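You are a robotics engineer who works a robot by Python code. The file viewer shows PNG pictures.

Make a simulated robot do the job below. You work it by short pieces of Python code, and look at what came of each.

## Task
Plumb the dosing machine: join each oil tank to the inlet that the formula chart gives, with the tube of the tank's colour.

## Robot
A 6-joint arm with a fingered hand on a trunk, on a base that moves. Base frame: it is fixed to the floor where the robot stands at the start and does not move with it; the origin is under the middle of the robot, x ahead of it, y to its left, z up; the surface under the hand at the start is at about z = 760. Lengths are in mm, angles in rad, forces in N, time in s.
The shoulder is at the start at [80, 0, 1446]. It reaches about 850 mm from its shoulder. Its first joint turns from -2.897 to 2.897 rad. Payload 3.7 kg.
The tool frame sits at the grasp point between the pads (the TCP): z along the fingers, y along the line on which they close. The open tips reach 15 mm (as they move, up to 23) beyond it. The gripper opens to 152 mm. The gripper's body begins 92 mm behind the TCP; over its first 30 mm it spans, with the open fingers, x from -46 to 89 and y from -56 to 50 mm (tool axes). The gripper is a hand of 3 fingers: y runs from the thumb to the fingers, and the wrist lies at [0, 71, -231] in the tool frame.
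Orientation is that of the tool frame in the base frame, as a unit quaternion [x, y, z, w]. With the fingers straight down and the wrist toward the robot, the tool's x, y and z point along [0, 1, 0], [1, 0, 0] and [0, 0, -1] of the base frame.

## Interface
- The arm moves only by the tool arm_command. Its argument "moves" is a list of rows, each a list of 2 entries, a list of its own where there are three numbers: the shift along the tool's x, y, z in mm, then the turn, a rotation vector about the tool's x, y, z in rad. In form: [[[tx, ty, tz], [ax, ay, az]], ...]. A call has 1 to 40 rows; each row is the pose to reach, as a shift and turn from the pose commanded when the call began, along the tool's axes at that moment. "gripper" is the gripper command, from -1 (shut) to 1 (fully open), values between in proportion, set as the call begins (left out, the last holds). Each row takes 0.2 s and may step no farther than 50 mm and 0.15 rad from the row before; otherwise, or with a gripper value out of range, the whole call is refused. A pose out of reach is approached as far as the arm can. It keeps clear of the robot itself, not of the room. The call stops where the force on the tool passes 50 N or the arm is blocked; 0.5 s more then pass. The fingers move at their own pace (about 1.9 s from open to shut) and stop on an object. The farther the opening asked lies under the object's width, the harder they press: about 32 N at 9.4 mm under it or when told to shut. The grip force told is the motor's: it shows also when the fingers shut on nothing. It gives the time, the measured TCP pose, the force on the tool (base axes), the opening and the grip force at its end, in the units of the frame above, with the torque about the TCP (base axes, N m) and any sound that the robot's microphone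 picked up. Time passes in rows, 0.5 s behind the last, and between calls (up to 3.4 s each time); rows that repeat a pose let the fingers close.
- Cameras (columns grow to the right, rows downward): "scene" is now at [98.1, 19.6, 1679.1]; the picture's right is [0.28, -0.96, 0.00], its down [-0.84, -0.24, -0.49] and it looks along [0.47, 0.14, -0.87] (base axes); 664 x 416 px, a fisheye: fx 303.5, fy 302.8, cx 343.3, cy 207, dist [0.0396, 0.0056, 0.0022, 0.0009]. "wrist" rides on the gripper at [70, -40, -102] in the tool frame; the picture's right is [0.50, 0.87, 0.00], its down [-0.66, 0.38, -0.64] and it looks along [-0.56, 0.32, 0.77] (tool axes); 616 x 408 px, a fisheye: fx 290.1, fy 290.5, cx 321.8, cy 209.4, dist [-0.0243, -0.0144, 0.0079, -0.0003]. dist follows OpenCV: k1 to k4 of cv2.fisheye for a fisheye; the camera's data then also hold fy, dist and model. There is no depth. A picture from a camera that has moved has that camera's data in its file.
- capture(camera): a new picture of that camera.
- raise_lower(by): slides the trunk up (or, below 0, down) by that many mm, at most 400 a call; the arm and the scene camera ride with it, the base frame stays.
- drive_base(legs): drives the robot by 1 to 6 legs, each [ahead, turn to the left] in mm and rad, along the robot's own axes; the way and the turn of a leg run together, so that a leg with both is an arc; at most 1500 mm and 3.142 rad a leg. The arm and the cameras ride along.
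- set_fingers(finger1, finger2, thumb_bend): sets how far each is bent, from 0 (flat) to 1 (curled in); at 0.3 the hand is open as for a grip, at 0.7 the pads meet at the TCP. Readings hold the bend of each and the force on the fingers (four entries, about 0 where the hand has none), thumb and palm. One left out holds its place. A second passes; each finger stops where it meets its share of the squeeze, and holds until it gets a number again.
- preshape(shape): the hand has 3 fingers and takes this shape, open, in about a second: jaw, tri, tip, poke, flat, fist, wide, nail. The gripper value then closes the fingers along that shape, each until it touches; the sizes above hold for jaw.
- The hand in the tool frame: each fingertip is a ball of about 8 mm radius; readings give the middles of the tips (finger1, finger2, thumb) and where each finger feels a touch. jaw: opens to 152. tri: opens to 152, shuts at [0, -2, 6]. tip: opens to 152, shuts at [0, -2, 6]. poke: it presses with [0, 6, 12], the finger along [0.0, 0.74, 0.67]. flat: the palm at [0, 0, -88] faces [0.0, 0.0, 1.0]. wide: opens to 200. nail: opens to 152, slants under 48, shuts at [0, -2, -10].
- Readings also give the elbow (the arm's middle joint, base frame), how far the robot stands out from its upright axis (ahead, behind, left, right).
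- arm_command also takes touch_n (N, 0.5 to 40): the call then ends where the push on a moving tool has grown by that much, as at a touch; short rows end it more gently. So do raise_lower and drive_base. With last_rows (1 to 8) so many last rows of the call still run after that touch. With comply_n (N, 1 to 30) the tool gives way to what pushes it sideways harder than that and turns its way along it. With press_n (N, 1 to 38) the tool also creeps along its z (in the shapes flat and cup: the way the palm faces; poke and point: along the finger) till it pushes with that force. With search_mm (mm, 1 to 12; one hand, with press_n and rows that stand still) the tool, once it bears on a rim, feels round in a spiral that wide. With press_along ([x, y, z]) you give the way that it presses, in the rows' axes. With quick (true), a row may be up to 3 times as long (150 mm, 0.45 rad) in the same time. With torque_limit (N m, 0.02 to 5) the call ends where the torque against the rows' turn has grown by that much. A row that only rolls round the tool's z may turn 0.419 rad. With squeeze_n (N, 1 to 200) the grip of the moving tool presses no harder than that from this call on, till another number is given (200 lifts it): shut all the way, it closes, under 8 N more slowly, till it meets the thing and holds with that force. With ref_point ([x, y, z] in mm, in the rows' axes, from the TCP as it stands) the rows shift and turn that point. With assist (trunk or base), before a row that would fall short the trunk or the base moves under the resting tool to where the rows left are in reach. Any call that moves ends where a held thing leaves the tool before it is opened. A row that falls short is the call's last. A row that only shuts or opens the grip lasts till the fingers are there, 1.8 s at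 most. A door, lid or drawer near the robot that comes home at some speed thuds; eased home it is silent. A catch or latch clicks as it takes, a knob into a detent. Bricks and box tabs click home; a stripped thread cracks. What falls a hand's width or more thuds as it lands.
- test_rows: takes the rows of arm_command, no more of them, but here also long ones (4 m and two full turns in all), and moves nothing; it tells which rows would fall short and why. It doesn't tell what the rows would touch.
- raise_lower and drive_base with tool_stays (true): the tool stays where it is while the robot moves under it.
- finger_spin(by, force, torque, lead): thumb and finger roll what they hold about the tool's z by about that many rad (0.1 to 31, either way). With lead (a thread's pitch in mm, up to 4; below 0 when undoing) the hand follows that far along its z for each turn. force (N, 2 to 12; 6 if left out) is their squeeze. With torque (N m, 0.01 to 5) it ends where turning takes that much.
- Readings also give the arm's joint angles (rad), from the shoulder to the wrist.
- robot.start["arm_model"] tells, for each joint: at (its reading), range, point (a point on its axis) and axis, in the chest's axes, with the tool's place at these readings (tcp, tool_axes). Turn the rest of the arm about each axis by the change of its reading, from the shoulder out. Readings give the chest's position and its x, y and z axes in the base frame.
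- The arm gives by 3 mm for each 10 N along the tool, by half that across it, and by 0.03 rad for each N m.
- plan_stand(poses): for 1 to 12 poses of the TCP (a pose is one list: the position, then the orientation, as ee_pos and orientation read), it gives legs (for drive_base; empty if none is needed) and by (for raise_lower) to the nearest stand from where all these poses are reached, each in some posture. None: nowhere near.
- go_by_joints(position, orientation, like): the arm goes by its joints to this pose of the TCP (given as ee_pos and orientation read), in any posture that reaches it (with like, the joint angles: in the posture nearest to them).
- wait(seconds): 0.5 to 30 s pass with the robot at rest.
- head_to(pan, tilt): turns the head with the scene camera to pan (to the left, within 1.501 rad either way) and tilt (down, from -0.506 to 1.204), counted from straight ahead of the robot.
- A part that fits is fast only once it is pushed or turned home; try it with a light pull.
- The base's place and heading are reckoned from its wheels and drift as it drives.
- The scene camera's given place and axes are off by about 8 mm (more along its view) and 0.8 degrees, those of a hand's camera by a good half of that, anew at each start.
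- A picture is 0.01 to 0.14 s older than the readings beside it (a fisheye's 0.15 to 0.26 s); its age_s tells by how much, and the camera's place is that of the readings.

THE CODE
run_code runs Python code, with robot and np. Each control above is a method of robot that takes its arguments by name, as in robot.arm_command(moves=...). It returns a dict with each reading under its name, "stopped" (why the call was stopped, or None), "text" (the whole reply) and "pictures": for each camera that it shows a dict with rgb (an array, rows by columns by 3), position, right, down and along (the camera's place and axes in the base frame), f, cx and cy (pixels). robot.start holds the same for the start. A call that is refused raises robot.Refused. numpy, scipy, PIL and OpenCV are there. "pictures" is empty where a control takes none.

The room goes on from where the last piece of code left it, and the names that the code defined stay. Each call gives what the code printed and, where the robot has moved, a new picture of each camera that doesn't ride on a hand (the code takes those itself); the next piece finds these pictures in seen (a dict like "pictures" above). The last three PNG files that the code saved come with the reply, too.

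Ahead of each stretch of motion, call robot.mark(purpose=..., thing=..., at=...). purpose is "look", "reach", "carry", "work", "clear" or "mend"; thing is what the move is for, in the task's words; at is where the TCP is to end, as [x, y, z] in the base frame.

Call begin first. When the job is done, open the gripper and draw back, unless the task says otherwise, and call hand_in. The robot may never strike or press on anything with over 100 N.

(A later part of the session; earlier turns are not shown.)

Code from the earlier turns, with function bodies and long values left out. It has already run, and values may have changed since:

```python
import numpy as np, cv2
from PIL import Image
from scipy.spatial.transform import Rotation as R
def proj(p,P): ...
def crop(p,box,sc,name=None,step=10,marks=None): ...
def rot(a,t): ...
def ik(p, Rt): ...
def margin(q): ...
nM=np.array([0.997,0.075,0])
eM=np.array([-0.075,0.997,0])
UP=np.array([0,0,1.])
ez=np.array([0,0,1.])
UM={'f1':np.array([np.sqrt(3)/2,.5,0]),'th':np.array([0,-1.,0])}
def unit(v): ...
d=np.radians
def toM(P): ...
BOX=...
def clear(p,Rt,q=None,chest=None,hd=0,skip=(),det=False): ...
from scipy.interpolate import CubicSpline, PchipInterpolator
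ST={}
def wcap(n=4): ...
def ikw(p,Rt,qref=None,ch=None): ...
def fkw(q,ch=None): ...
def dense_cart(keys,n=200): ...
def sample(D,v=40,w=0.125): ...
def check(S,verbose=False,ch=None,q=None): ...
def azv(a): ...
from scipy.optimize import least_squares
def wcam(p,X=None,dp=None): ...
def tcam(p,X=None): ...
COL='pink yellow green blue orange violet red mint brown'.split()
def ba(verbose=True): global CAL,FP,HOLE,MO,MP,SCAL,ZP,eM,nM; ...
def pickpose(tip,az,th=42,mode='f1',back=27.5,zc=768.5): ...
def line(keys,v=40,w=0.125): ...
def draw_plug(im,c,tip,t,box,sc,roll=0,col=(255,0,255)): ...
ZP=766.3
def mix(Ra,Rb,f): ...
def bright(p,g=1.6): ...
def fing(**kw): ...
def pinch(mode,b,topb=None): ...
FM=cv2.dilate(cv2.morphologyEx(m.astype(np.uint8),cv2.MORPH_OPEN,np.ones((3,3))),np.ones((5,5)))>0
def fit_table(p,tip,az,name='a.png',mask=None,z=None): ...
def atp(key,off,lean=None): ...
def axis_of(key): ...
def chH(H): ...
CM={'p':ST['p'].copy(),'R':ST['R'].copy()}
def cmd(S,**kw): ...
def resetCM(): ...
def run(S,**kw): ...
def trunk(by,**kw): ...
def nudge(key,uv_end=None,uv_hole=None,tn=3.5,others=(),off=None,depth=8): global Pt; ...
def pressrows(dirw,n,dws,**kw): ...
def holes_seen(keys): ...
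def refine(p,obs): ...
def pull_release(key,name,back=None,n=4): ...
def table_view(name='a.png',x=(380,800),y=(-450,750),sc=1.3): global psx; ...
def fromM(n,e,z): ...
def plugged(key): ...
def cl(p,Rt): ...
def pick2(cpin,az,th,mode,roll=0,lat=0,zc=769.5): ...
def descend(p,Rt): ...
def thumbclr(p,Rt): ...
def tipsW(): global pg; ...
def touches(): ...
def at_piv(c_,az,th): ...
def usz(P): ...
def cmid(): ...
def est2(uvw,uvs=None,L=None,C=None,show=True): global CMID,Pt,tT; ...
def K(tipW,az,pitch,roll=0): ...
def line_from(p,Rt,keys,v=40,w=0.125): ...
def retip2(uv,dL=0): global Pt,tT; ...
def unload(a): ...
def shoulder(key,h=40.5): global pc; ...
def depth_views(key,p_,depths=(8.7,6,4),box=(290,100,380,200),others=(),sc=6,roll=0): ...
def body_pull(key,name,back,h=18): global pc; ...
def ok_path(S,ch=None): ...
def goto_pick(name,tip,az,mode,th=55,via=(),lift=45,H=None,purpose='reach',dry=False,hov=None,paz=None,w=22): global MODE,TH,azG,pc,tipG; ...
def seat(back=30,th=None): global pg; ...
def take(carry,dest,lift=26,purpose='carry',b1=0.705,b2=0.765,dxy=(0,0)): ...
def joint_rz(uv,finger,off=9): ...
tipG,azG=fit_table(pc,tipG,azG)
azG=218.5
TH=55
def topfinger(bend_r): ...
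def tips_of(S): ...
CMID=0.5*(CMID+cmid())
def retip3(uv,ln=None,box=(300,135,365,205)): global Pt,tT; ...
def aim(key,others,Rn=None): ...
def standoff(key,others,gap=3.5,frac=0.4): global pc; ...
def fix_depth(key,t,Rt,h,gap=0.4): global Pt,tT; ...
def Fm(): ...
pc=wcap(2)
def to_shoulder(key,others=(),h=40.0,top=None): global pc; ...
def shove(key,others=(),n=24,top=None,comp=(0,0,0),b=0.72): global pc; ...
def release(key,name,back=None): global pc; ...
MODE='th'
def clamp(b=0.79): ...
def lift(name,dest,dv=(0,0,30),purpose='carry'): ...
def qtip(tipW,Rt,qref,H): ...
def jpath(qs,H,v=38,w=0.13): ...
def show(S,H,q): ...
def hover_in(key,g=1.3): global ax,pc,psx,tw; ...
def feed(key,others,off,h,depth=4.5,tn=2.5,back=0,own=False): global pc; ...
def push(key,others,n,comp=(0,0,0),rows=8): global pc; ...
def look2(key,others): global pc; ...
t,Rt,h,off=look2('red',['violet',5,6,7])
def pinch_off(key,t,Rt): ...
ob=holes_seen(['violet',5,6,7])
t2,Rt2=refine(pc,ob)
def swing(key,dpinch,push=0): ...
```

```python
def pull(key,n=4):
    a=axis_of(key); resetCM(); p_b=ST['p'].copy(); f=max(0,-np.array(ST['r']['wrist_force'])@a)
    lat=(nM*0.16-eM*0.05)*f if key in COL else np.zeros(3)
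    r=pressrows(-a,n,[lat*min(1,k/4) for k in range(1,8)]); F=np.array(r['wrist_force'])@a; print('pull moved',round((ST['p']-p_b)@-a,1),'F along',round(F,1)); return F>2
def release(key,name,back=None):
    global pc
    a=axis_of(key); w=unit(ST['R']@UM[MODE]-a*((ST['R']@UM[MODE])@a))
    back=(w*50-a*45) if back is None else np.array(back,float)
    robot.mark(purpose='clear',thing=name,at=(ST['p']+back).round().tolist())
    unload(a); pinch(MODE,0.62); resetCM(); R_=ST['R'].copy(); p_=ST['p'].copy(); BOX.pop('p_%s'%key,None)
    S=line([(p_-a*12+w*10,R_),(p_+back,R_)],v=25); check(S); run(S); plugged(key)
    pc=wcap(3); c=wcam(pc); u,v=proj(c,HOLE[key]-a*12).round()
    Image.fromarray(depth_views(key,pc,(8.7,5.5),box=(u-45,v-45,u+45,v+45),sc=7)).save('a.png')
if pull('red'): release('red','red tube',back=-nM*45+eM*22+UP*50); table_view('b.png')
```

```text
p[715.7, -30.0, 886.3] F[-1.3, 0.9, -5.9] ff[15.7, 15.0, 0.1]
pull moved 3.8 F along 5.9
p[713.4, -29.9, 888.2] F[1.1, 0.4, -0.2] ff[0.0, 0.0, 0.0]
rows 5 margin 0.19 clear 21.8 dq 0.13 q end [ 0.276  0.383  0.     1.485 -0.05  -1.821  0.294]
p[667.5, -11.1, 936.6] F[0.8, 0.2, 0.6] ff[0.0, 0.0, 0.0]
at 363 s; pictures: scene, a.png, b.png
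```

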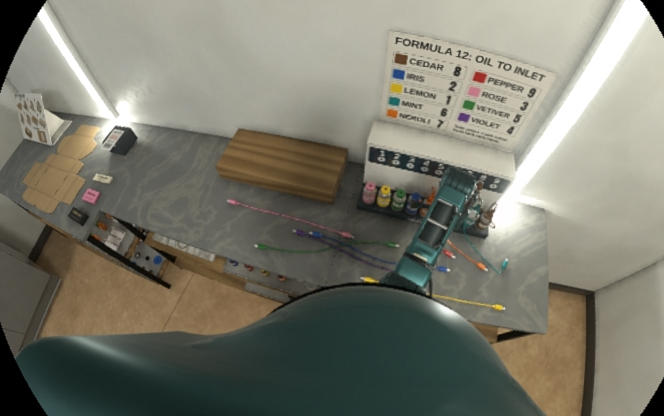

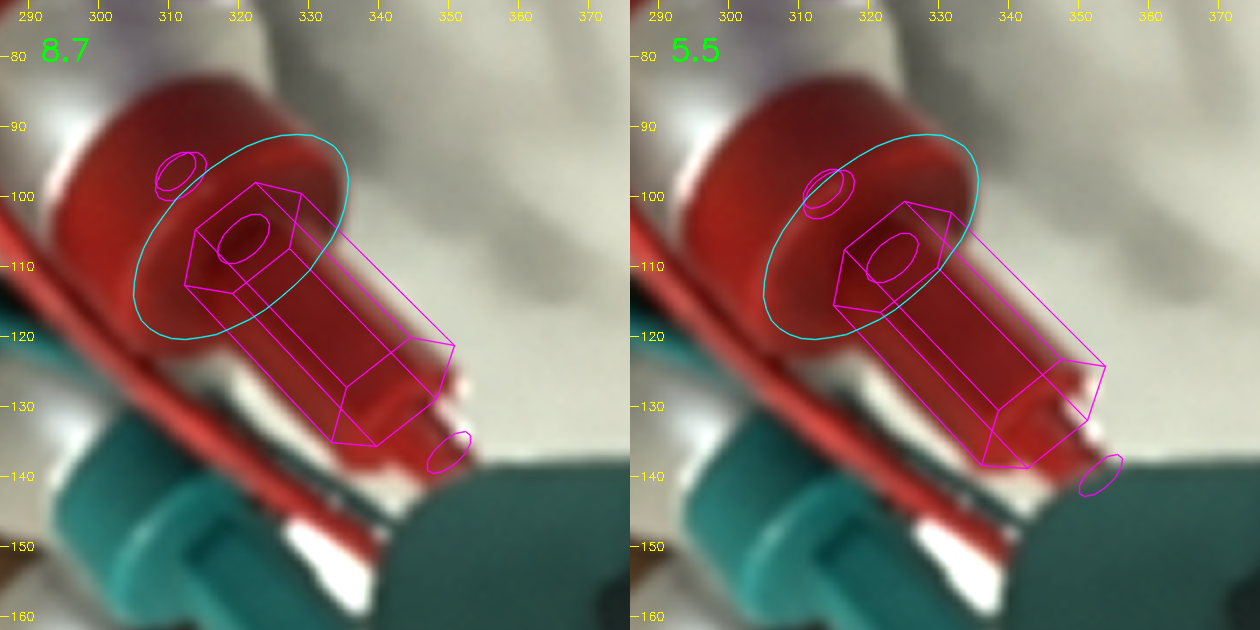

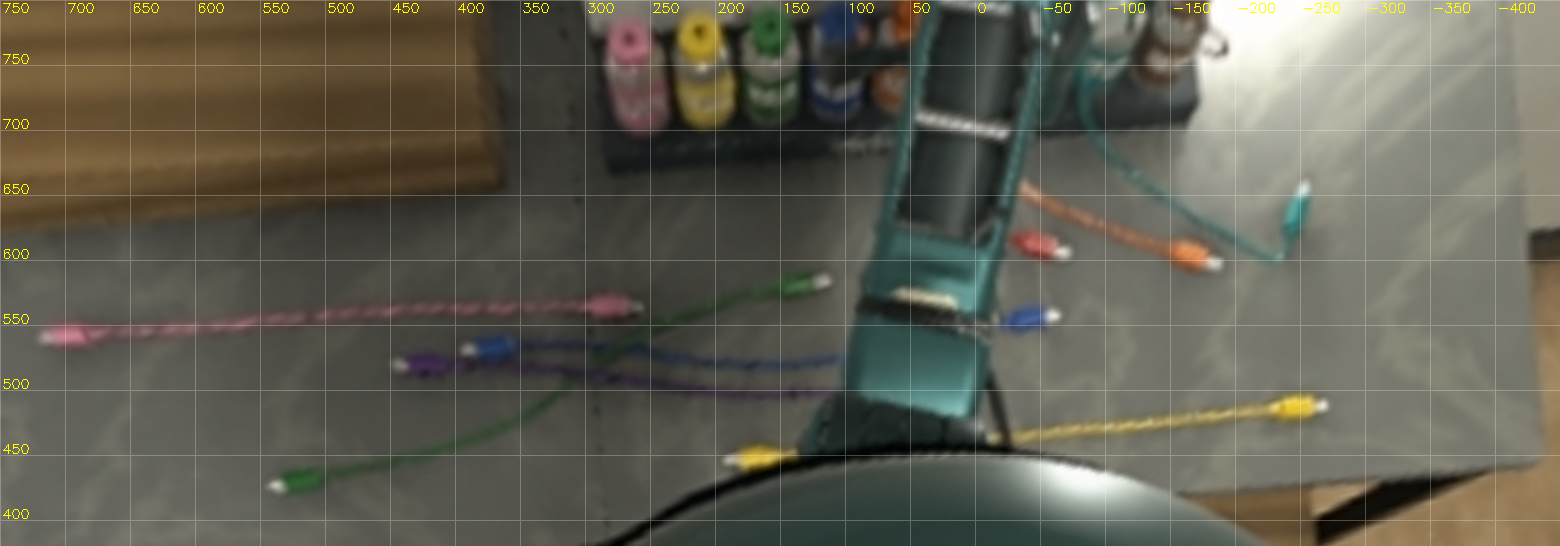

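```python
Image.fromarray(cv2.resize(bright(pc,1.3)['rgb'],None,fx=2,fy=2,interpolation=cv2.INTER_CUBIC)).save('b.png')
tipR,azR=fit_table(pc,np.array([605,-69,ZP]),-106,mask=np.zeros_like(FM))
cpin=tipR-azv(azR)*30
for mode in('th','f1'):
  for az in(azR,azR+6,azR+12):
    pp,Rp=pick2(cpin,az,55,mode,0,0,770.3); o=[]
    for H in(1410,1330,1250,1170):
        q=ikw(pp,Rp,None,chH(H)); o.append(None if q is None else (round(float(margin(q)),2),round(clear(pp,Rp,q,chH(H),ST['hd']))))
    print(mode,round(az),cl(pp,Rp),o)
```

```text
plug [603.9 -70.8 766.5] az -105.0 moved [-1.1 -1.8]
th -105 {'tanks': (-33.6, 43), 'caps': (-27.7, 43), 'table': (8.0, 0)} [None, None, None, (0.08, -34)]
th -99 {'tanks': (-10.7, 43), 'caps': (-4.7, 43), 'table': (8.0, 0)} [None, None, None, (0.17, -11)]
th -93 {'table': (8.0, 0), 'tanks': (12.9, 43), 'caps': (18.9, 43)} [None, None, (0.25, 8), (0.27, 8)]
f1 -105 {'caps': (-5.0, 39), 'tanks': (4.1, 39), 'table': (8.0, 10)} [None, (0.07, -5), (0.33, -5), (0.51, -5)]
f1 -99 {'caps': (-0.9, 39), 'tanks': (5.9, 39), 'table': (8.0, 10)} [None, (0.21, -1), (0.45, -1), (0.58, -1)]
f1 -93 {'caps': (4.1, 39), 'table': (8.0, 10), 'tanks': (8.7, 39)} [None, (0.36, 4), (0.57, 4), (0.61, 4)]
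at 363 s; pictures: b.png, a.png
```

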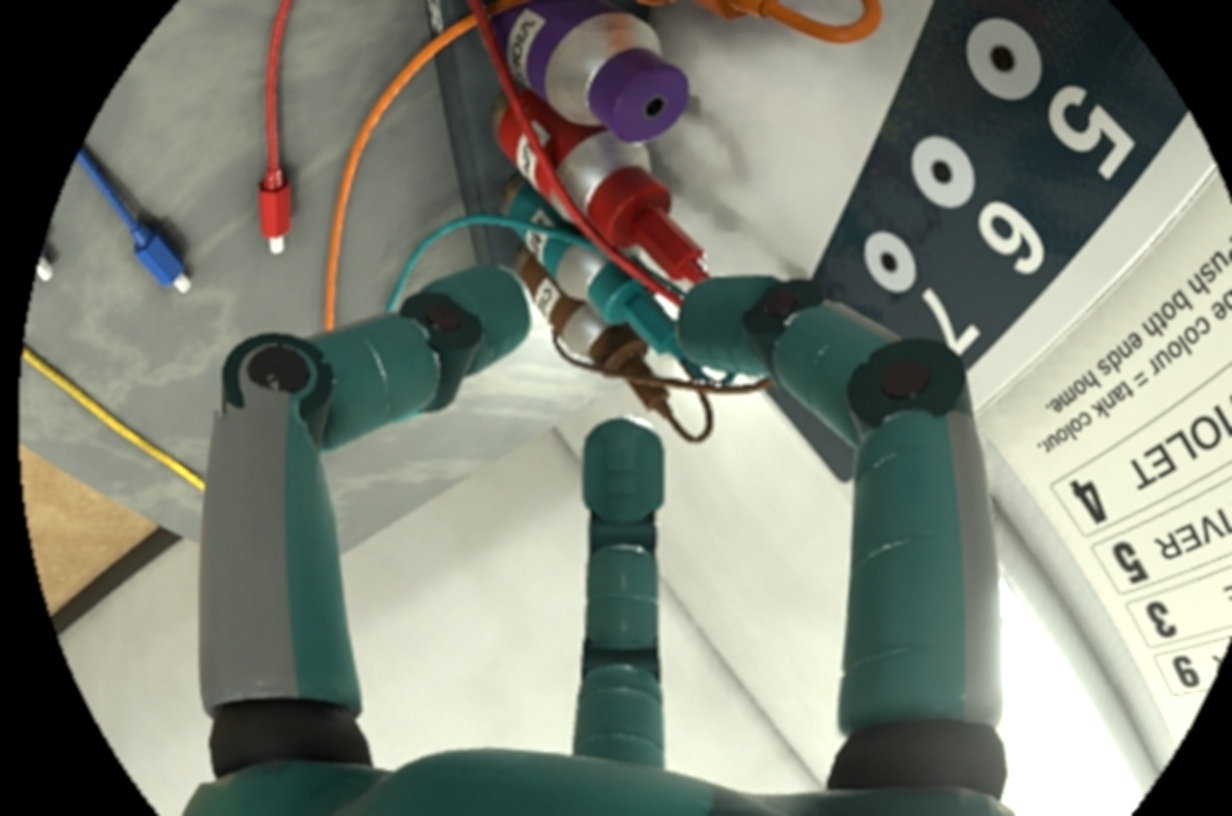

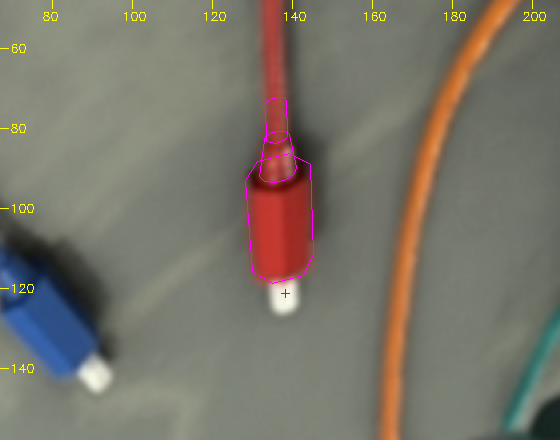

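```python
MODE='th'; Pt=UM['th']*7.3+ez*29.6; tT=unit(UM['th']*np.sin(d(40))+ez*np.cos(d(40)))
for key in(9,7,5,3,1):
  for H in(1400,1300,1200):
    o=[]
    for roll in(-20,0,20,35):
        p,Rt=atp(key,(6,0,0),roll); q=ikw(p,Rt,None,chH(H)); o.append(None if q is None else (np.round(q[3:],2).tolist(),round(float(margin(q)),2)))
    print(key,H,o)
for roll in(-20,0,20,35): print(roll,cl(*atp(9,(6,0,0),roll)))
```

```text
9 1400 [None, ([0.76, 1.84, -0.72, 1.22], 0.72), ([0.91, 1.8, -0.65, 0.93], 0.88), ([0.93, 1.85, -0.61, 0.62], 0.9)]
9 1300 [([1.07, 1.45, -0.75, 2.08], 0.92), ([1.25, 1.33, -0.71, 1.89], 1.11), ([1.36, 1.25, -0.66, 1.62], 1.21), ([1.39, 1.25, -0.61, 1.35], 1.18)]
9 1200 [([1.35, 1.13, -0.85, 2.54], 0.46), ([1.5, 1.02, -0.85, 2.32], 0.68), ([1.61, 0.93, -0.82, 2.05], 0.95), ([1.65, 0.89, -0.78, 1.81], 0.91)]
7 1400 [([0.97, 1.78, -0.61, 1.67], 0.94), ([1.13, 1.68, -0.53, 1.44], 1.1), ([1.2, 1.69, -0.45, 1.09], 1.16), ([1.19, 1.8, -0.4, 0.71], 1.06)]
7 1300 [([1.4, 1.21, -0.64, 2.36], 0.65), ([1.52, 1.08, -0.6, 2.15], 0.85), ([1.58, 0.98, -0.54, 1.88], 0.99), ([1.58, 0.96, -0.48, 1.63], 0.98)]
7 1200 [([1.65, 0.89, -0.81, 2.79], 0.21), ([1.75, 0.76, -0.81, 2.56], 0.44), ([1.82, 0.66, -0.78, 2.29], 0.71), ([1.84, 0.6, -0.73, 2.06], 0.73)]
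5 1400 [([1.23, 1.68, -0.41, 1.8], 1.18), ([1.32, 1.57, -0.32, 1.57], 1.24), ([1.34, 1.62, -0.23, 1.17], 1.19), ([1.3, 1.92, -0.17, 0.61], 0.94)]
5 1300 [([1.61, -2.21, 0.52, -0.51], 0.44), ([1.68, 0.74, -0.49, 2.46], 0.54), ([1.71, 0.57, -0.43, 2.26], 0.74), ([1.69, 0.47, -0.36, 2.09], 0.88)]
5 1200 [([1.84, -2.53, 0.77, -0.11], 0.19), ([1.91, 0.47, -0.78, 2.8], 0.21), ([1.94, 0.34, -0.75, 2.54], 0.46), ([1.94, 0.25, -0.69, 2.34], 0.63)]
3 1400 [([1.36, 1.61, -0.19, 1.88], 1.13), ([1.41, 1.31, -0.09, 1.84], 1.05), ([1.38, -1.58, -0.01, -1.91], 0.97), ([1.32, 1.0, 0.1, 1.53], 0.86)]
3 1300 [([1.72, -2.66, 0.41, -0.1], 0.21), ([1.76, 0.22, -0.41, 2.94], 0.07), ([1.74, -0.04, -0.38, 2.83], 0.17), ([1.7, -0.26, -0.34, 2.77], 0.23)]
3 1200 [([1.95, -2.86, 0.74, 0.14], 0.0), ([1.99, 0.13, -0.76, 3.05], -0.05), ([1.98, -0.02, -0.73, 2.81], 0.19), ([1.95, -0.13, -0.69, 2.63], 0.37)]
1 1400 [([1.38, -1.59, -0.06, -1.2], 1.02), ([1.39, -1.44, -0.16, -1.7], 1.12), ([1.33, -1.63, -0.26, -1.86], 1.14), ([1.24, -1.81, -0.33, -1.93], 1.06)]
1 1300 [([1.74, -0.15, -0.38, -2.65], 0.35), ([1.74, -0.39, -0.42, -2.78], 0.22), ([1.69, 2.51, 0.44, 0.24], 0.36), ([1.63, 2.31, 0.44, 0.17], 0.52)]
1 1200 [([1.98, -0.08, -0.73, -2.73], 0.27), ([1.97, -0.23, -0.76, -2.97], 0.03), ([1.93, 2.76, 0.75, -0.06], 0.1), ([1.88, 2.65, 0.72, -0.22], 0.22)]
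-20 {'p_brown': (-5.4, 0), 'body': (2.4, 10), 'p_mint': (4.6, 5)}
0 {'p_mint': (-4.1, 5), 'p_brown': (-3.8, 0), 'p_8': (0.5, 5)}
20 {'p_mint': (-12.3, 5), 'p_8': (-1.5, 5), 'body': (2.4, 10)}
35 {'p_mint': (-12.3, 5), 'p_8': (-0.6, 5), 'body': (2.4, 10)}
at 363 s; pictures: none, as the robot has not moved
```

```python
def plugged(key):
    m=toM(HOLE[key])
    if key in COL: BOX['p_'+key]=([-8,m[1]-8,872],[8,m[1]+8,914])
    else: BOX['p_%d'%key]=([26,m[1]-7.5,927.5],[60,m[1]+7.5,942.5])
for k in('orange','mint','brown','red',8): plugged(k)
azH=-94.5; tipH=cpin+azv(azH)*30
goto_pick('red tube, free end',tipH,azH,'th',55,H=1240,dry=True)
```

```text
trunk drop 175 margin 0.07 hover {'tanks': (20.7, 43), 'caps': (23.9, 43), 'table': (26.5, 0)} pick {'tanks': (6.9, 43), 'table': (7.5, 0), 'caps': (12.9, 43)}
joint path
rows 21 margin 0.19 clear 43.0 dq 0.09 q end [-0.076  0.555  0.     0.788 -1.607 -1.806 -1.357]
0 [668. -12. 936.] [ 0.263  0.389  0.     1.463 -0.094 -1.817  0.253] 0.19 53
1 [667. -13. 930.] [ 0.244  0.398  0.     1.426 -0.177 -1.816  0.165] 0.19 49
2 [666. -15. 925.] [ 0.226  0.407  0.     1.39  -0.258 -1.816  0.079] 0.19 46
3 [664. -16. 921.] [ 0.208  0.416  0.     1.354 -0.339 -1.815 -0.007] 0.19 43
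4 [662. -17. 917.] [ 0.19   0.424  0.     1.318 -0.418 -1.814 -0.092] 0.19 43
5 [659. -17. 914.] [ 0.172  0.433  0.     1.283 -0.497 -1.814 -0.176] 0.19 45
6 [656. -18. 911.] [ 0.155  0.442  0.     1.248 -0.575 -1.813 -0.259] 0.19 48
7 [652. -19. 909.] [ 0.137  0.45   0.     1.213 -0.653 -1.813 -0.342] 0.19 47
8 [648. -20. 907.] [ 0.12   0.459  0.     1.179 -0.73  -1.812 -0.424] 0.19 48
9 [643. -21. 907.] [ 0.103  0.467  0.     1.145 -0.807 -1.812 -0.505] 0.2 49
10 [639. -23. 908.] [ 0.086  0.475  0.     1.111 -0.883 -1.811 -0.587] 0.2 50
11 [634. -24. 909.] [ 0.069  0.484  0.     1.077 -0.959 -1.811 -0.668] 0.2 53
12 [629. -26. 912.] [ 0.052  0.492  0.     1.043 -1.035 -1.81  -0.749] 0.2 56
13 [624. -27. 916.] [ 0.035  0.5    0.     1.009 -1.111 -1.81  -0.829] 0.2 60
14 [619. -29. 922.] [ 0.018  0.509  0.     0.975 -1.187 -1.809 -0.91 ] 0.2 64
15 [615. -30. 928.] [ 0.001  0.517  0.     0.941 -1.263 -1.809 -0.991] 0.2 68
16 [610. -31. 936.] [-0.016  0.525  0.     0.907 -1.339 -1.808 -1.072] 0.2 73
17 [607. -31. 946.] [-0.033  0.534  0.     0.873 -1.415 -1.808 -1.153] 0.2 78
18 [603. -31. 957.] [-0.05   0.542  0.     0.839 -1.492 -1.807 -1.234] 0.2 82
19 [601. -30. 969.] [-0.068  0.551  0.     0.805 -1.568 -1.807 -1.316] 0.2 85
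20 [600. -29. 975.] [-0.076  0.555  0.     0.788 -1.607 -1.806 -1.357] 0.2 87
rows 21 margin 0.19 clear 43.0 dq 0.09 q end [-0.076  0.555  0.     0.788 -1.607 -1.806 -1.357]
at 363 s; pictures: none, as the robot has not moved
```

```python
goto_pick('red tube, free end',tipH,azH,'th',55,H=1220,paz=azR)
Image.fromarray(bright(pc,1.4)['rgb']).save('b.png')
```

```text
trunk drop 195 margin 0.21 hover {'tanks': (20.7, 43), 'caps': (23.9, 43), 'table': (26.5, 0)} pick {'tanks': (6.9, 43), 'table': (7.5, 0), 'caps': (12.9, 43)}
joint path
rows 21 margin 0.19 clear 44.4 dq 0.09 q end [-0.076  0.524  0.     0.923 -1.632 -1.801 -1.464]
p[600.3, -29.7, 994.8] F[0.4, 0.2, -0.4] ff[0.1, 0.0, 0.1]
p[599.8, -28.5, 799.9] F[-0.1, 0.4, -1.0] ff[0.1, 0.1, 0.0]
plug [605.5 -68.9 766.5] az -104.6 moved [-3.9  2.8]
at 370 s; pictures: scene, a.png, b.png
```

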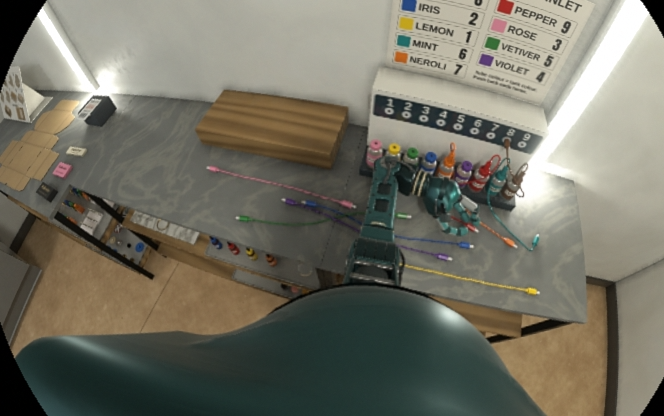

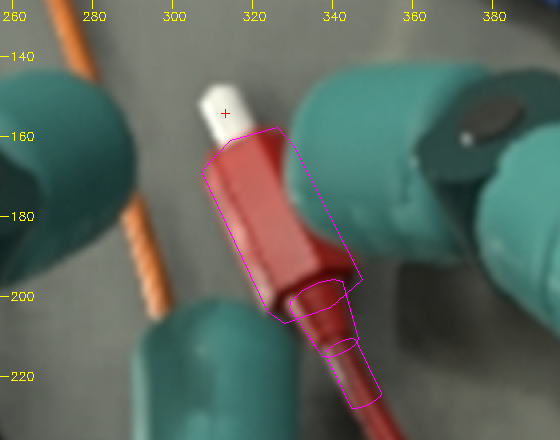

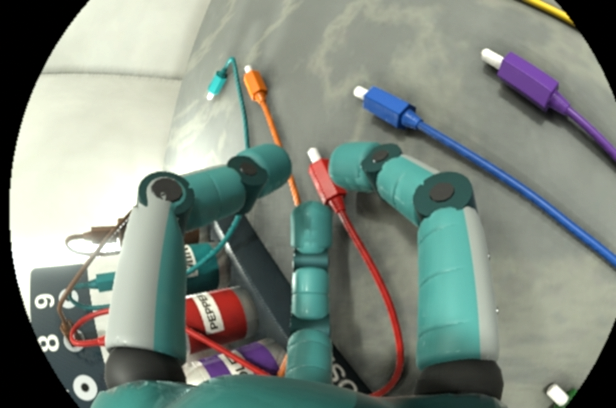

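```python
def skewed(azH,back=29.5):
    global tipG,azG
    cp=tipG-azv(azG)*(back-1); tipG=cp+azv(azH)*(back-1); azG=azH; print(cl(*pickpose(tipG,azG,TH,MODE,back-1,770)))
skewed(-93.5,29.5); W=seat(back=29.5); clamp()
```

```text
{'table': (7.7, 0), 'tanks': (9.9, 43), 'caps': (15.9, 43)}
p[612.7, -44.6, 780.1] F[-0.2, -0.4, 0.4] ff[0.0, 0.6, 0.0]
down err [ 0.1 -2.8 -1.8]
1 touch u,s,z [-7.4 -3.9  6.2] | 10.4 world [ 3.8 -1.1 -9.6]
tipsW [[597.4, -42.0, 769.4], [630.2, -44.0, 769.2]] dist 32.8
in plug frame [[26.9, -15.2, 2.9], [26.9, 17.6, 2.8]]
p[613.1, -44.2, 780.4] F[0.1, 0.0, -0.2] ff[13.1, 12.3, 0.1]
0 touch u,s,z [-4.1 -4.8  8.5] | 10.6 world [ 4.5 -4.9 -8.2]
1 touch u,s,z [-1.1  4.6  1.3] | 4.9 world [-4.6 -0.1 -1.6]
tipsW [[606.6, -42.0, 776.5], [629.4, -44.4, 769.8]] dist 23.9
[[7.0, 4.0, 1.4], [-15.9, 8.9, 6.1], [-0.1, -23.9, 6.1]] [0.71, 0.65, 0.62]
at 375 s; pictures: scene, a.png
```

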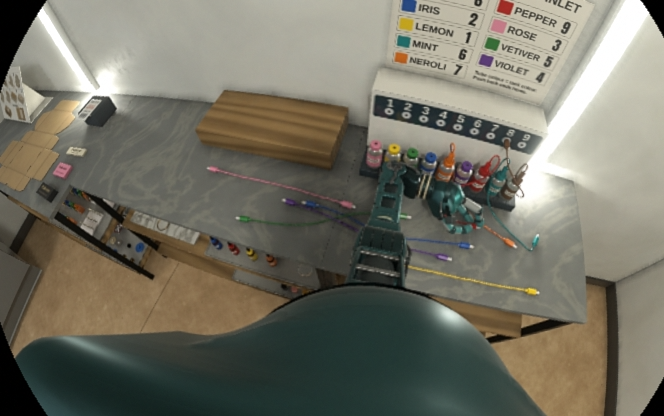

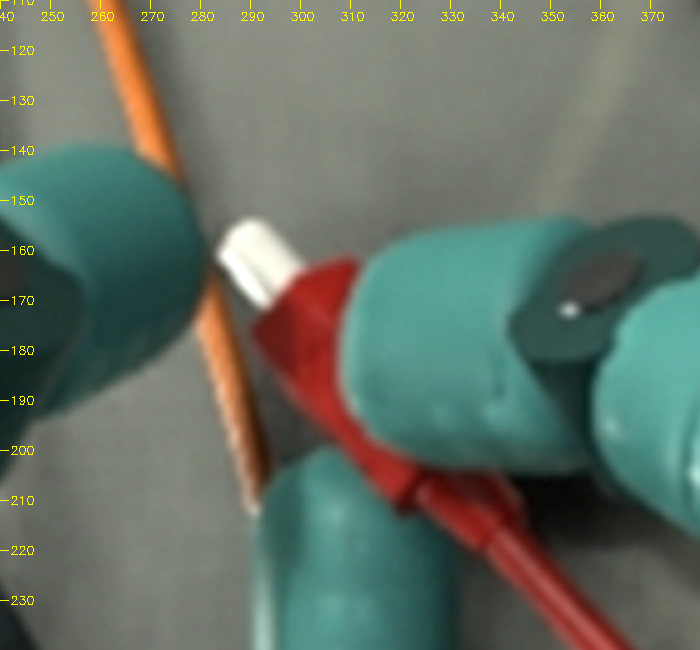

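```python
lift('red tube to inlet 9',HOLE[9]-nM*20,(-6,-4,30))
```

```text
p[605.5, -44.7, 812.1] F[0.3, -0.3, -0.5] ff[13.0, 12.5, 0.0]
0 touch u,s,z [-2.7 -4.7  9. ] | 10.5 world [ 4.3 -6.1 -7.4]
1 touch u,s,z [-0.6  5.5  0.9] | 5.6 world [-5.5 -0.  -1. ]
[[7.0, 4.0, 1.4], [-15.9, 8.9, 6.1], [-0.1, -23.9, 6.1]]
at 376 s; pictures: scene, a.png
```

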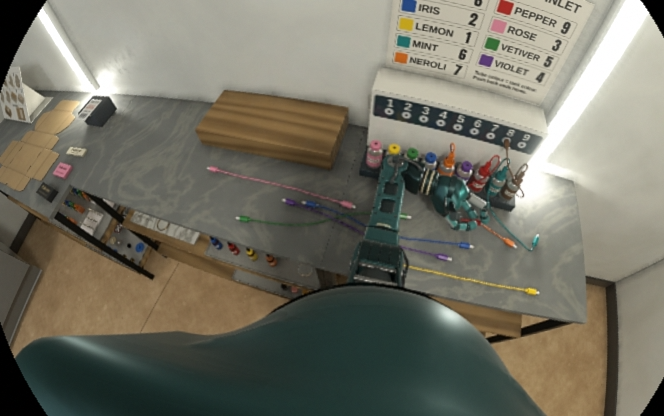

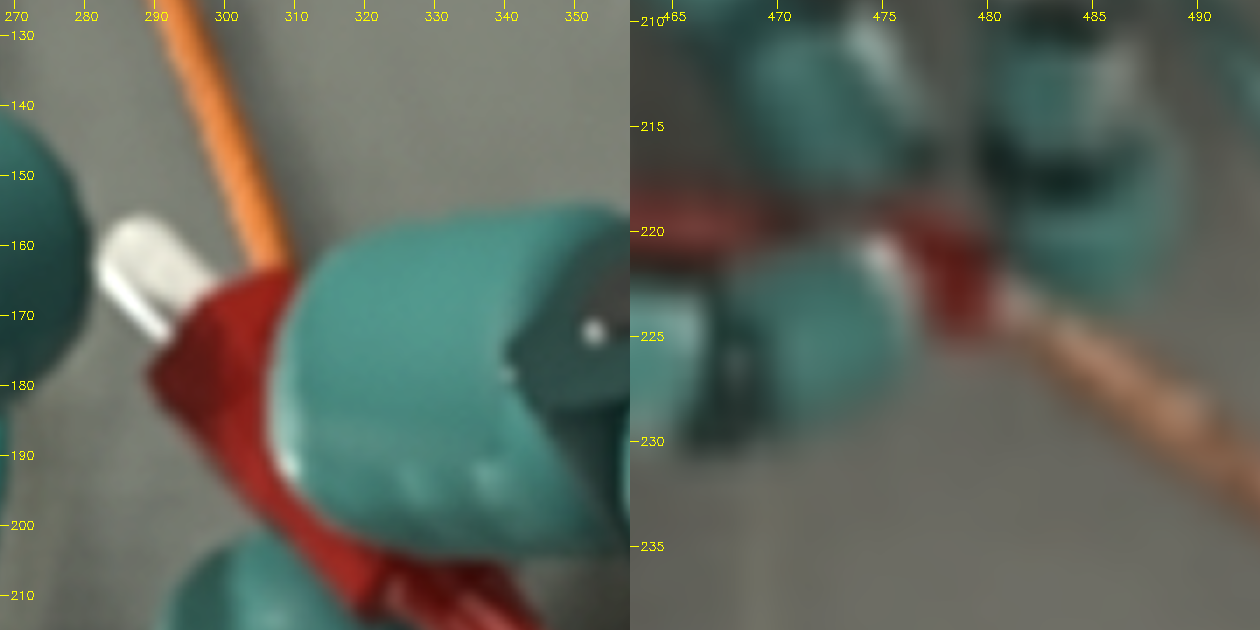

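```python
def est3(uvt,uvr,C=None,box=None,show=True):
    global Pt,tT,CMID
    ct=tcam(pc); u=UM[MODE]; s=np.cross(ez,u); C=cmid() if C is None else C
    def model(x):
        t=unit(u*np.sin(x[0])+ez*np.cos(x[0])+s*x[1]); c_=C+x[3]*s+x[4]*unit(np.cross(t,s)); return c_+t*x[2],t
    def f(x):
        P,t=model(x); return np.r_[(proj(ct,P)-uvt)/0.5,(proj(ct,P-41.5*t)-uvr)/0.8,x[3]/0.6,x[4]/1.0,x[1]/0.2]
    x=least_squares(f,[0.7,0,25,0,0]).x; Pt,tT=model(x); CMID=Pt-tT*x[2]
    print('tip',usz(Pt),'C',usz(C),'alpha',round(np.degrees(x[0]),1),'side',round(np.degrees(np.arcsin(tT@s)),1),'ahead',round(x[2],1),'L',round(np.linalg.norm(Pt-ct['position']),1),'res',f(x).round(1))
    if show:
        box=np.array(box or ((262,135,362,235) if MODE=='th' else (255,135,355,235))); im=crop(bright(pc,1.5),box,8); Image.fromarray(np.hstack([im,draw_plug(im.copy(),ct,Pt,tT,box,8)])).save('a.png')
est3((288.5,163),(341,215.5))
```

```text
tip [10.  -6.7 28.4] C [-8.1 -4.1  8.7] alpha 43.3 side -6.0 ahead 26.9 L 154.7 res [-0.   0.  -0.1  0.1  0.3  0.3 -0.5]
at 376 s; pictures: a.png
```

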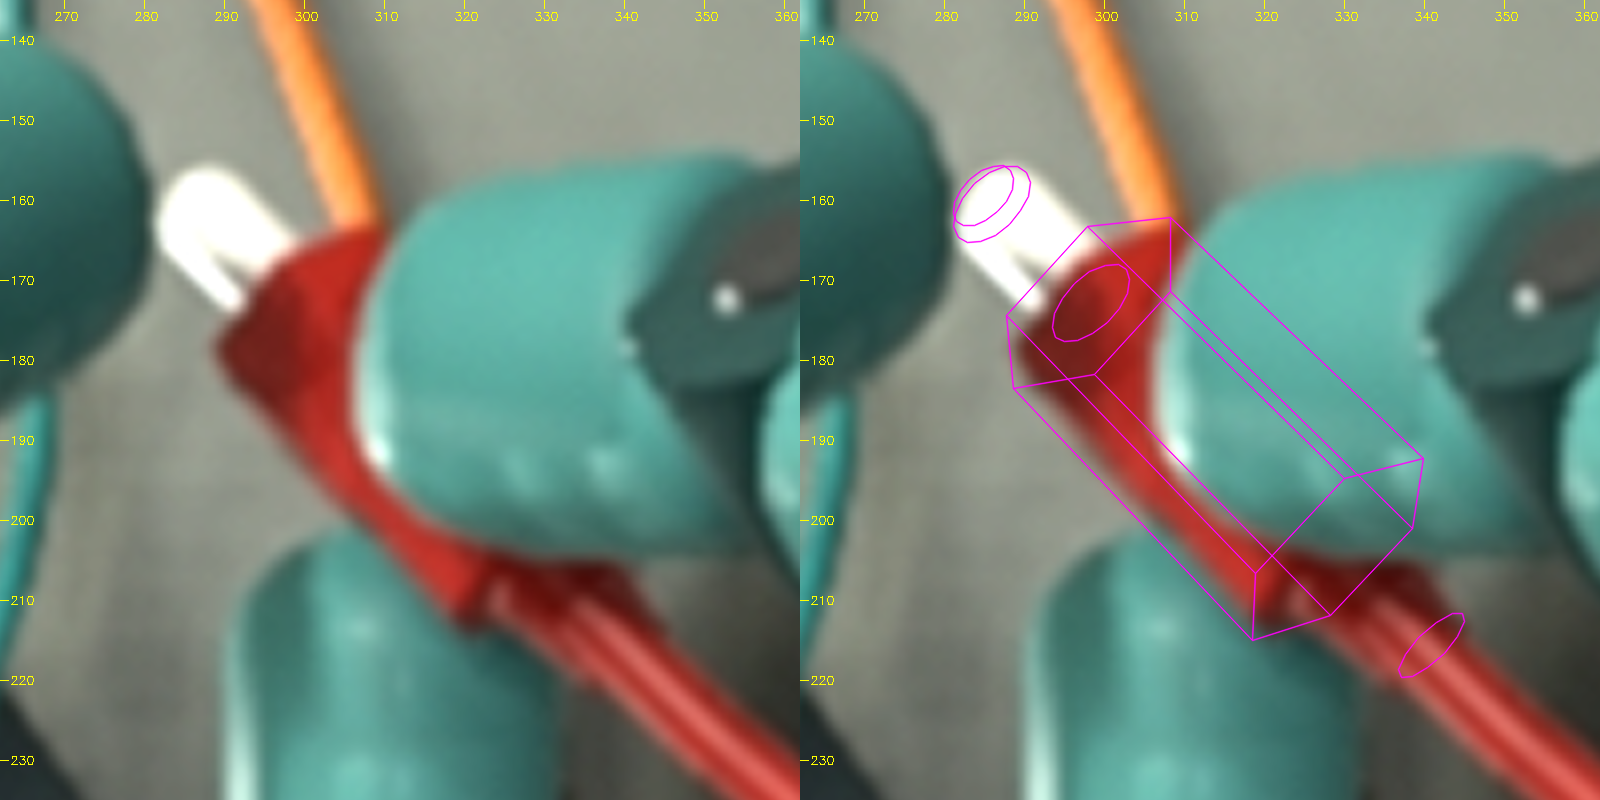

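```python
def branch(p,Rt,H,sgn,qref):
    Rb=rot(ez,ST['hd']); L_=ik(Rb.T@(np.array(p,float)-chH(H)),Rb.T@Rt)
    if not L_: return None
    q=[x for x in L_ if np.sign(x[5])==sgn][0].copy(); return q
qs=ST['q']; H0=ST['ch'][2]; print(qs)
for H in(1220,1280,1340):
    for roll in(0,10):
        print(H,roll,[branch(*atp(9,o,roll),H,1,qs) for o in((-45,0,45),(8,0,0))])
def rows_of(S): return [[(CM['R'].T@(p-CM['p'])).round(2).tolist(),R.from_matrix(CM['R'].T@Rt).as_rotvec().round(5).tolist()] for p,Rt in S]
```

```text
[-0.042  0.513  0.     0.99  -1.644 -1.747 -1.517]
1220 0 [array([ 0.683,  0.511,  0.   ,  1.829, -2.401,  0.973, -0.604]), array([ 0.608,  0.552,  0.   ,  1.555, -2.347,  0.763, -0.758])]
1220 10 [array([ 0.645,  0.47 ,  0.   ,  1.874, -2.44 ,  0.938, -0.751]), array([ 0.571,  0.513,  0.   ,  1.598, -2.383,  0.725, -0.902])]
1280 0 [array([ 0.683,  0.421,  0.   ,  1.727, -2.294,  0.839, -0.777]), array([ 0.608,  0.497,  0.   ,  1.416, -2.168,  0.64 , -0.991])]
1280 10 [array([ 0.645,  0.38 ,  0.   ,  1.768, -2.325,  0.795, -0.928]), array([ 0.571,  0.458,  0.   ,  1.456, -2.191,  0.595, -1.144])]
1340 0 [array([ 0.683,  0.362,  0.   ,  1.584, -2.128,  0.717, -1.009]), array([ 0.608,  0.477,  0.   ,  1.222, -1.88 ,  0.544, -1.338])]
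1340 10 [array([ 0.645,  0.321,  0.   ,  1.621, -2.143,  0.668, -1.172]), array([ 0.571,  0.438,  0.   ,  1.261, -1.871,  0.498, -1.517])]
at 376 s; pictures: none, as the robot has not moved
```

```python
H1=1320
qC=branch(*atp(9,(-48,4,42),5),H1,1,qs); qD=branch(*atp(9,(-20,0,15),5),H1,1,qs); qE=branch(*atp(9,(-15,0,0),5),H1,1,qs)
S=jpath([qs,qC,qD,qE],H1,v=34); show(S,H1,qs); print([round(clear(p,Rt)) for p,Rt in S])
```

```text
rows 19 margin 0.25 clear 17.1 dq 0.17 q end [ 0.62   0.399  0.     1.416 -2.026  0.592 -1.243]
[625. -84. 910.] az -85 pitch -9 | [651. -99. 925.] az -81 pitch -11 | [ 676. -113.  943.] az -77 pitch -13 | [ 701. -125.  962.] az -72 pitch -16 | [ 725. -135.  984.] az -66 pitch -19 | [ 746. -142. 1007.] az -60 pitch -22 | [ 764. -145. 1028.] az -54 pitch -25 | [ 780. -145. 1046.] az -47 pitch -27 | [ 791. -142. 1060.] az -39 pitch -28 | [ 799. -138. 1068.] az -31 pitch -28 | [ 802. -132. 1069.] az -24 pitch -27 | [ 802. -126. 1064.] az -17 pitch -24 | [ 796. -121. 1053.] az -11 pitch -20 | [ 787. -117. 1037.] az -6 pitch -15 | [ 774. -114. 1017.] az -2 pitch -10 | [ 757. -111.  994.] az 2 pitch -4 | [ 750. -110.  972.] az 5 pitch 0 | [ 772. -111.  950.] az 5 pitch 0 | [ 776. -111.  935.] az 5 pitch 0 | 
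[48, 33, 33, 39, 41, 37, 35, 40, 49, 54, 56, 53, 49, 48, 54, 59, 52, 26, 17]
at 376 s; pictures: none, as the robot has not moved
```

```python
def hybrid(qs,qe,vias,H,n=60,P_=None):
    """wrist joints linear, the point P_ (tool frame) along a smooth curve through vias"""
    P_=Pt if P_ is None else P_; ch=chH(H); f=lambda q:(lambda p,Rt:p+Rt@P_)(*fkw(q,ch))
    K_=np.array([f(qs)]+[np.array(v,float) for v in vias]+[f(qe)]); s=np.r_[0,np.cumsum(np.linalg.norm(np.diff(K_,axis=0),axis=1))]; cur=PchipInterpolator(s/s[-1],K_)
    Q=[]; x=qs[[0,1,3]].copy()
    for k in np.linspace(0,1,n):
        q=qs+(qe-qs)*k
        def g(x): q[[0,1,3]]=x; return f(q)-cur(k)
        x=least_squares(g,x).x; q[[0,1,3]]=x; Q.append(q.copy())
    return Q
def from_q(Q,H,tail=(),v=34,w=0.13):
    D=[fkw(q,chH(H)) for q in Q]
    if tail: D+=dense_cart([D[-1]]+list(tail),60)[1:]
    return sample(D,v,w)
Q=hybrid(qs,qC,[(670,-108,962)],H1)
S=from_q(Q,H1,[atp(9,(-20,0,15),5),atp(9,(-15,0,0),5)],v=26); show(S,H1,qs); print([round(clear(p,Rt)) for p,Rt in S])
```

```text
rows 18 margin 0.27 clear 17.1 dq 0.21 q end [ 0.62   0.399  0.     1.416 -2.026  0.592 -1.243]
[613. -76. 906.] az -86 pitch -8 | [616. -80. 912.] az -81 pitch -10 | [620. -84. 918.] az -75 pitch -12 | [626. -89. 926.] az -69 pitch -14 | [632. -94. 934.] az -63 pitch -17 | [639. -99. 942.] az -56 pitch -19 | [ 648. -103.  949.] az -48 pitch -21 | [ 658. -106.  956.] az -41 pitch -21 | [ 668. -108.  961.] az -33 pitch -21 | [ 680. -108.  966.] az -26 pitch -20 | [ 692. -109.  969.] az -19 pitch -17 | [ 704. -109.  973.] az -13 pitch -14 | [ 717. -109.  975.] az -7 pitch -11 | [ 729. -109.  976.] az -1 pitch -6 | [ 741. -109.  977.] az 4 pitch -1 | [ 758. -111.  966.] az 5 pitch 0 | [ 773. -111.  947.] az 5 pitch 0 | [ 776. -111.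  935.] az 5 pitch 0 | 
[61, 67, 72, 76, 79, 80, 80, 79, 77, 75, 71, 68, 65, 64, 63, 43, 24, 17]
at 376 s; pictures: none, as the robot has not moved
```

```python
trunk(H1-ST['ch'][2]); H1=ST['ch'][2]
Q=hybrid(ST['q'],qC,[(670,-108,962)],H1)
S=from_q(Q,H1,[atp(9,(-20,0,15),5),atp(9,(-15,0,0),5)],v=26)
tr=robot.test_rows(moves=rows_of(S)); print(tr['text'][:400])
if check(S): run(S); fing(thumb_bend=0.595); touches(); print(ST['q']); hover_in(9)
```

```text
p[606.9, -45.0, 911.9] F[0.0, 0.0, -0.4] ff[13.0, 12.5, 0.1]
every row is in reach
fingertips at the last pose, as now bent (base frame): [[747.0, -122.0, 946.0], [747.0, -101.0, 935.0], [769.0, -113.0, 962.0]]
rows 18 margin 0.26 clear 17.1 dq 0.21 q end [ 0.62   0.402  0.     1.405 -2.016  0.589 -1.256]
p[747.7, -116.6, 950.9] F[-1.1, -0.9, 0.6] ff[13.3, 12.4, 0.1]
p[747.3, -116.5, 950.8] F[0.1, 0.6, -0.1] ff[13.2, 12.4, 0.0]
0 touch u,s,z [-3.9 -4.6  9.1] | 10.9 world [ 4.2  2.8 -9.7]
1 touch u,s,z [-0.3  4.8  1.5] | 5.0 world [ 0.8 -5.  -0.3]
[ 0.627  0.401  0.     1.417 -2.025  0.599 -1.239]
tip-hole n,e,z [-16.9  -1.8   3. ] axis n,e,z [ 1. -0.  0.]
at 383 s; pictures: scene, a.png, b.png
```

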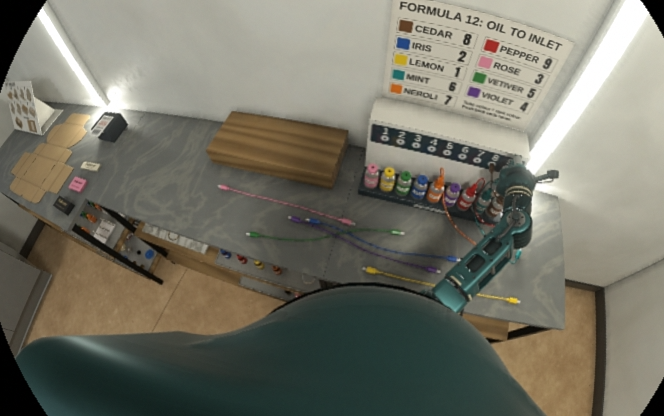

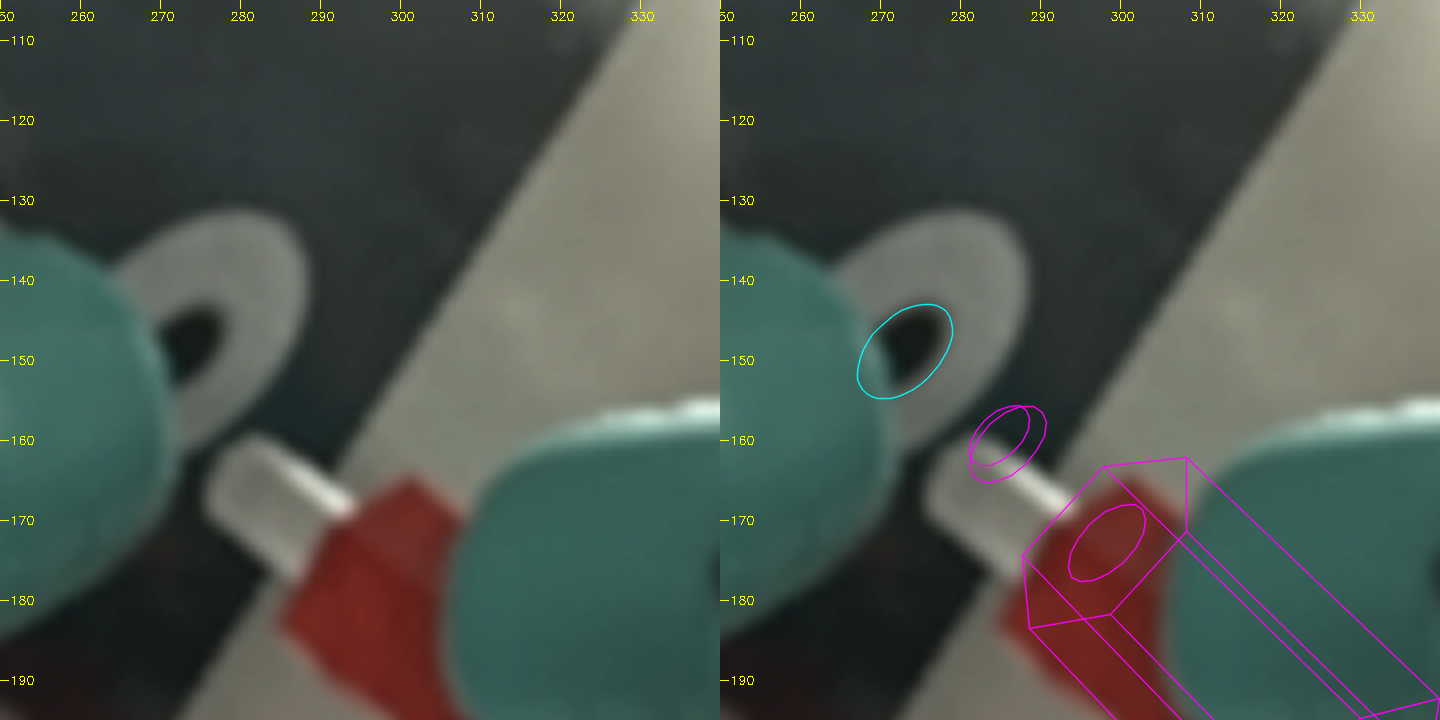

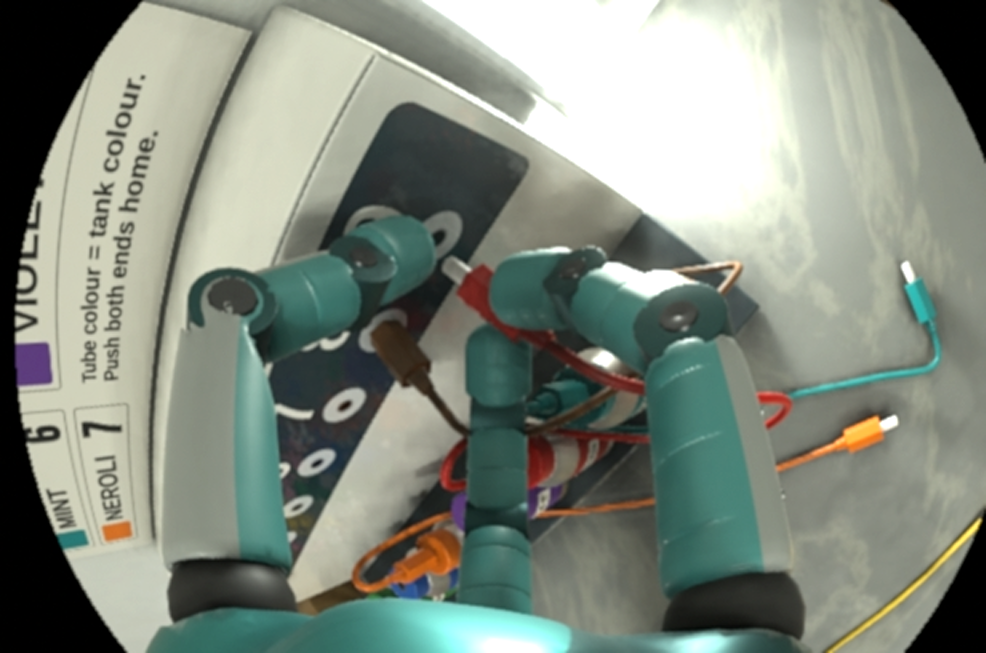

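```python
C0=CMID.copy(); est3((282.6,166.8),(342,212),C=0.5*(C0+cmid()))
```

```text
tip [11.9 -9.7 27.3] C [-8.3 -4.4  9. ] alpha 48.4 side -11.2 ahead 27.7 L 155.0 res [-0.  -0.  -0.   0.1  0.2  0.2 -1. ]
at 383 s; pictures: a.png
```

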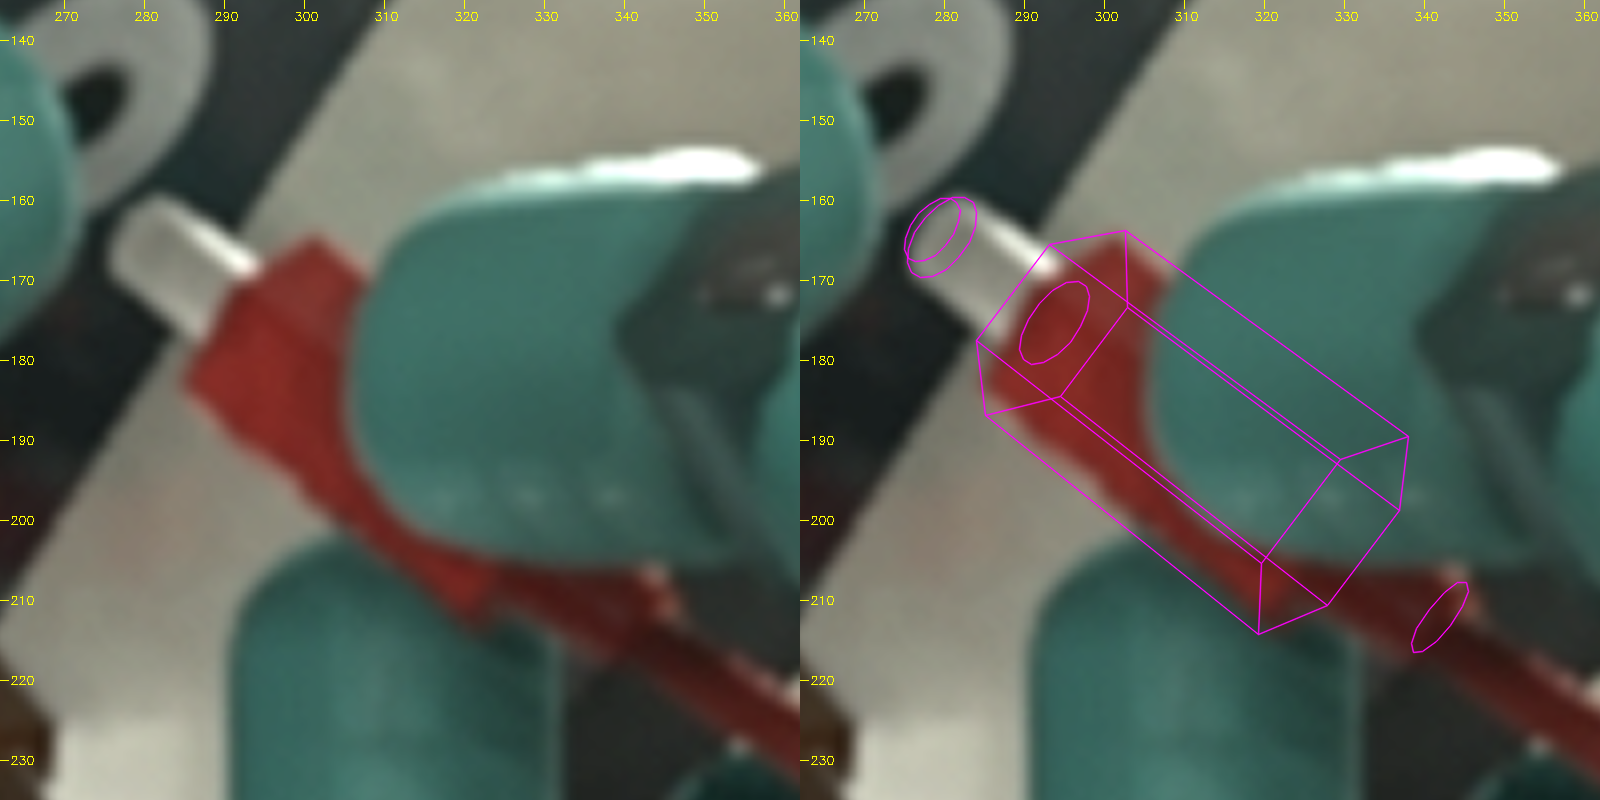

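```python
Pt=Pt-unit(Pt-tcam(pc)['position'])*0.6; tT=unit(Pt-CMID)
def teff(alpha):
    u=UM[MODE]; s=np.cross(ez,u); sg=tT@s; return (u*np.sin(d(alpha))+ez*np.cos(d(alpha)))*np.sqrt(1-sg*sg)+s*sg
def standoff(key,others,gap=3.5,alpha=None):
    global pc
    t,Rt,h,off=aim(key,others); a=axis_of(key); te=tT if alpha is None else teff(alpha); Rn=R.from_rotvec(np.cross(Rt@te,a)).as_matrix()@Rt; PE=Pt+3.3*tT
    resetCM(); dp=CM['p']-t; dR=CM['R']@Rt.T; E0=t+Rt@PE; T=[]
    for k,m in((.3,.12),(.7,.4),(1,.72),(1,.93),(1,1)):
        Rk=mix(Rt,Rn,k); T.append((E0+off*k+a*(h-gap)*m-Rk@PE+dp,dR@Rk))
    print(cl(*T[-1])); cmd(T,touch_n=2.5); return look2(key,others)
def topahead(r_,alpha):
    u=UM[MODE]; te=teff(alpha); E=Pt+3.3*tT; return [round(float(x),1) for x in((u*r_+ez*6-E)@te+8,(u*(r_+1.4)+ez*16-E)@te,(u*(r_+22.6)-ez-E)@te)]
print([(r_,topahead(r_,44)) for r_ in(30,26,22,11)],topahead(11,38))
robot.mark(purpose='work',thing='red tube into inlet 9',at=atp(9,(8,0,0),5)[0].round().tolist())
fing(thumb_bend=0.625); print(ST['tips'][2])
t,Rt,h,off=standoff(9,[6,7],gap=3.5,alpha=44)
```

```text
[(30, [0.6, 0.6, 3.1]), (26, [-2.1, -2.1, 0.4]), (22, [-4.9, -4.8, -2.4]), (11, [-12.4, -12.3, -9.9])] [-13.6, -13.1, -13.4]
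p[747.3, -116.5, 950.8] F[0.9, 0.6, -0.1] ff[13.4, 12.4, 0.0]
[  0.6 -24.1   6.2]
pose fix [-0.3  0.2 -0. ]
end gap 13.4 off e,z [-1.8 -5.3] misalign 7.6
{'p_8': (9.7, 5), 'body': (14.0, 10), 'p_mint': (14.8, 5)}
p[757.7, -114.6, 943.5] F[-0.3, -0.8, 0.8] ff[13.4, 12.4, 0.1]
pose fix [-1.5  1.   0.5]
end gap 3.5 off e,z [-0.9  1. ] misalign 5.2
at 385 s; pictures: scene, a.png
```

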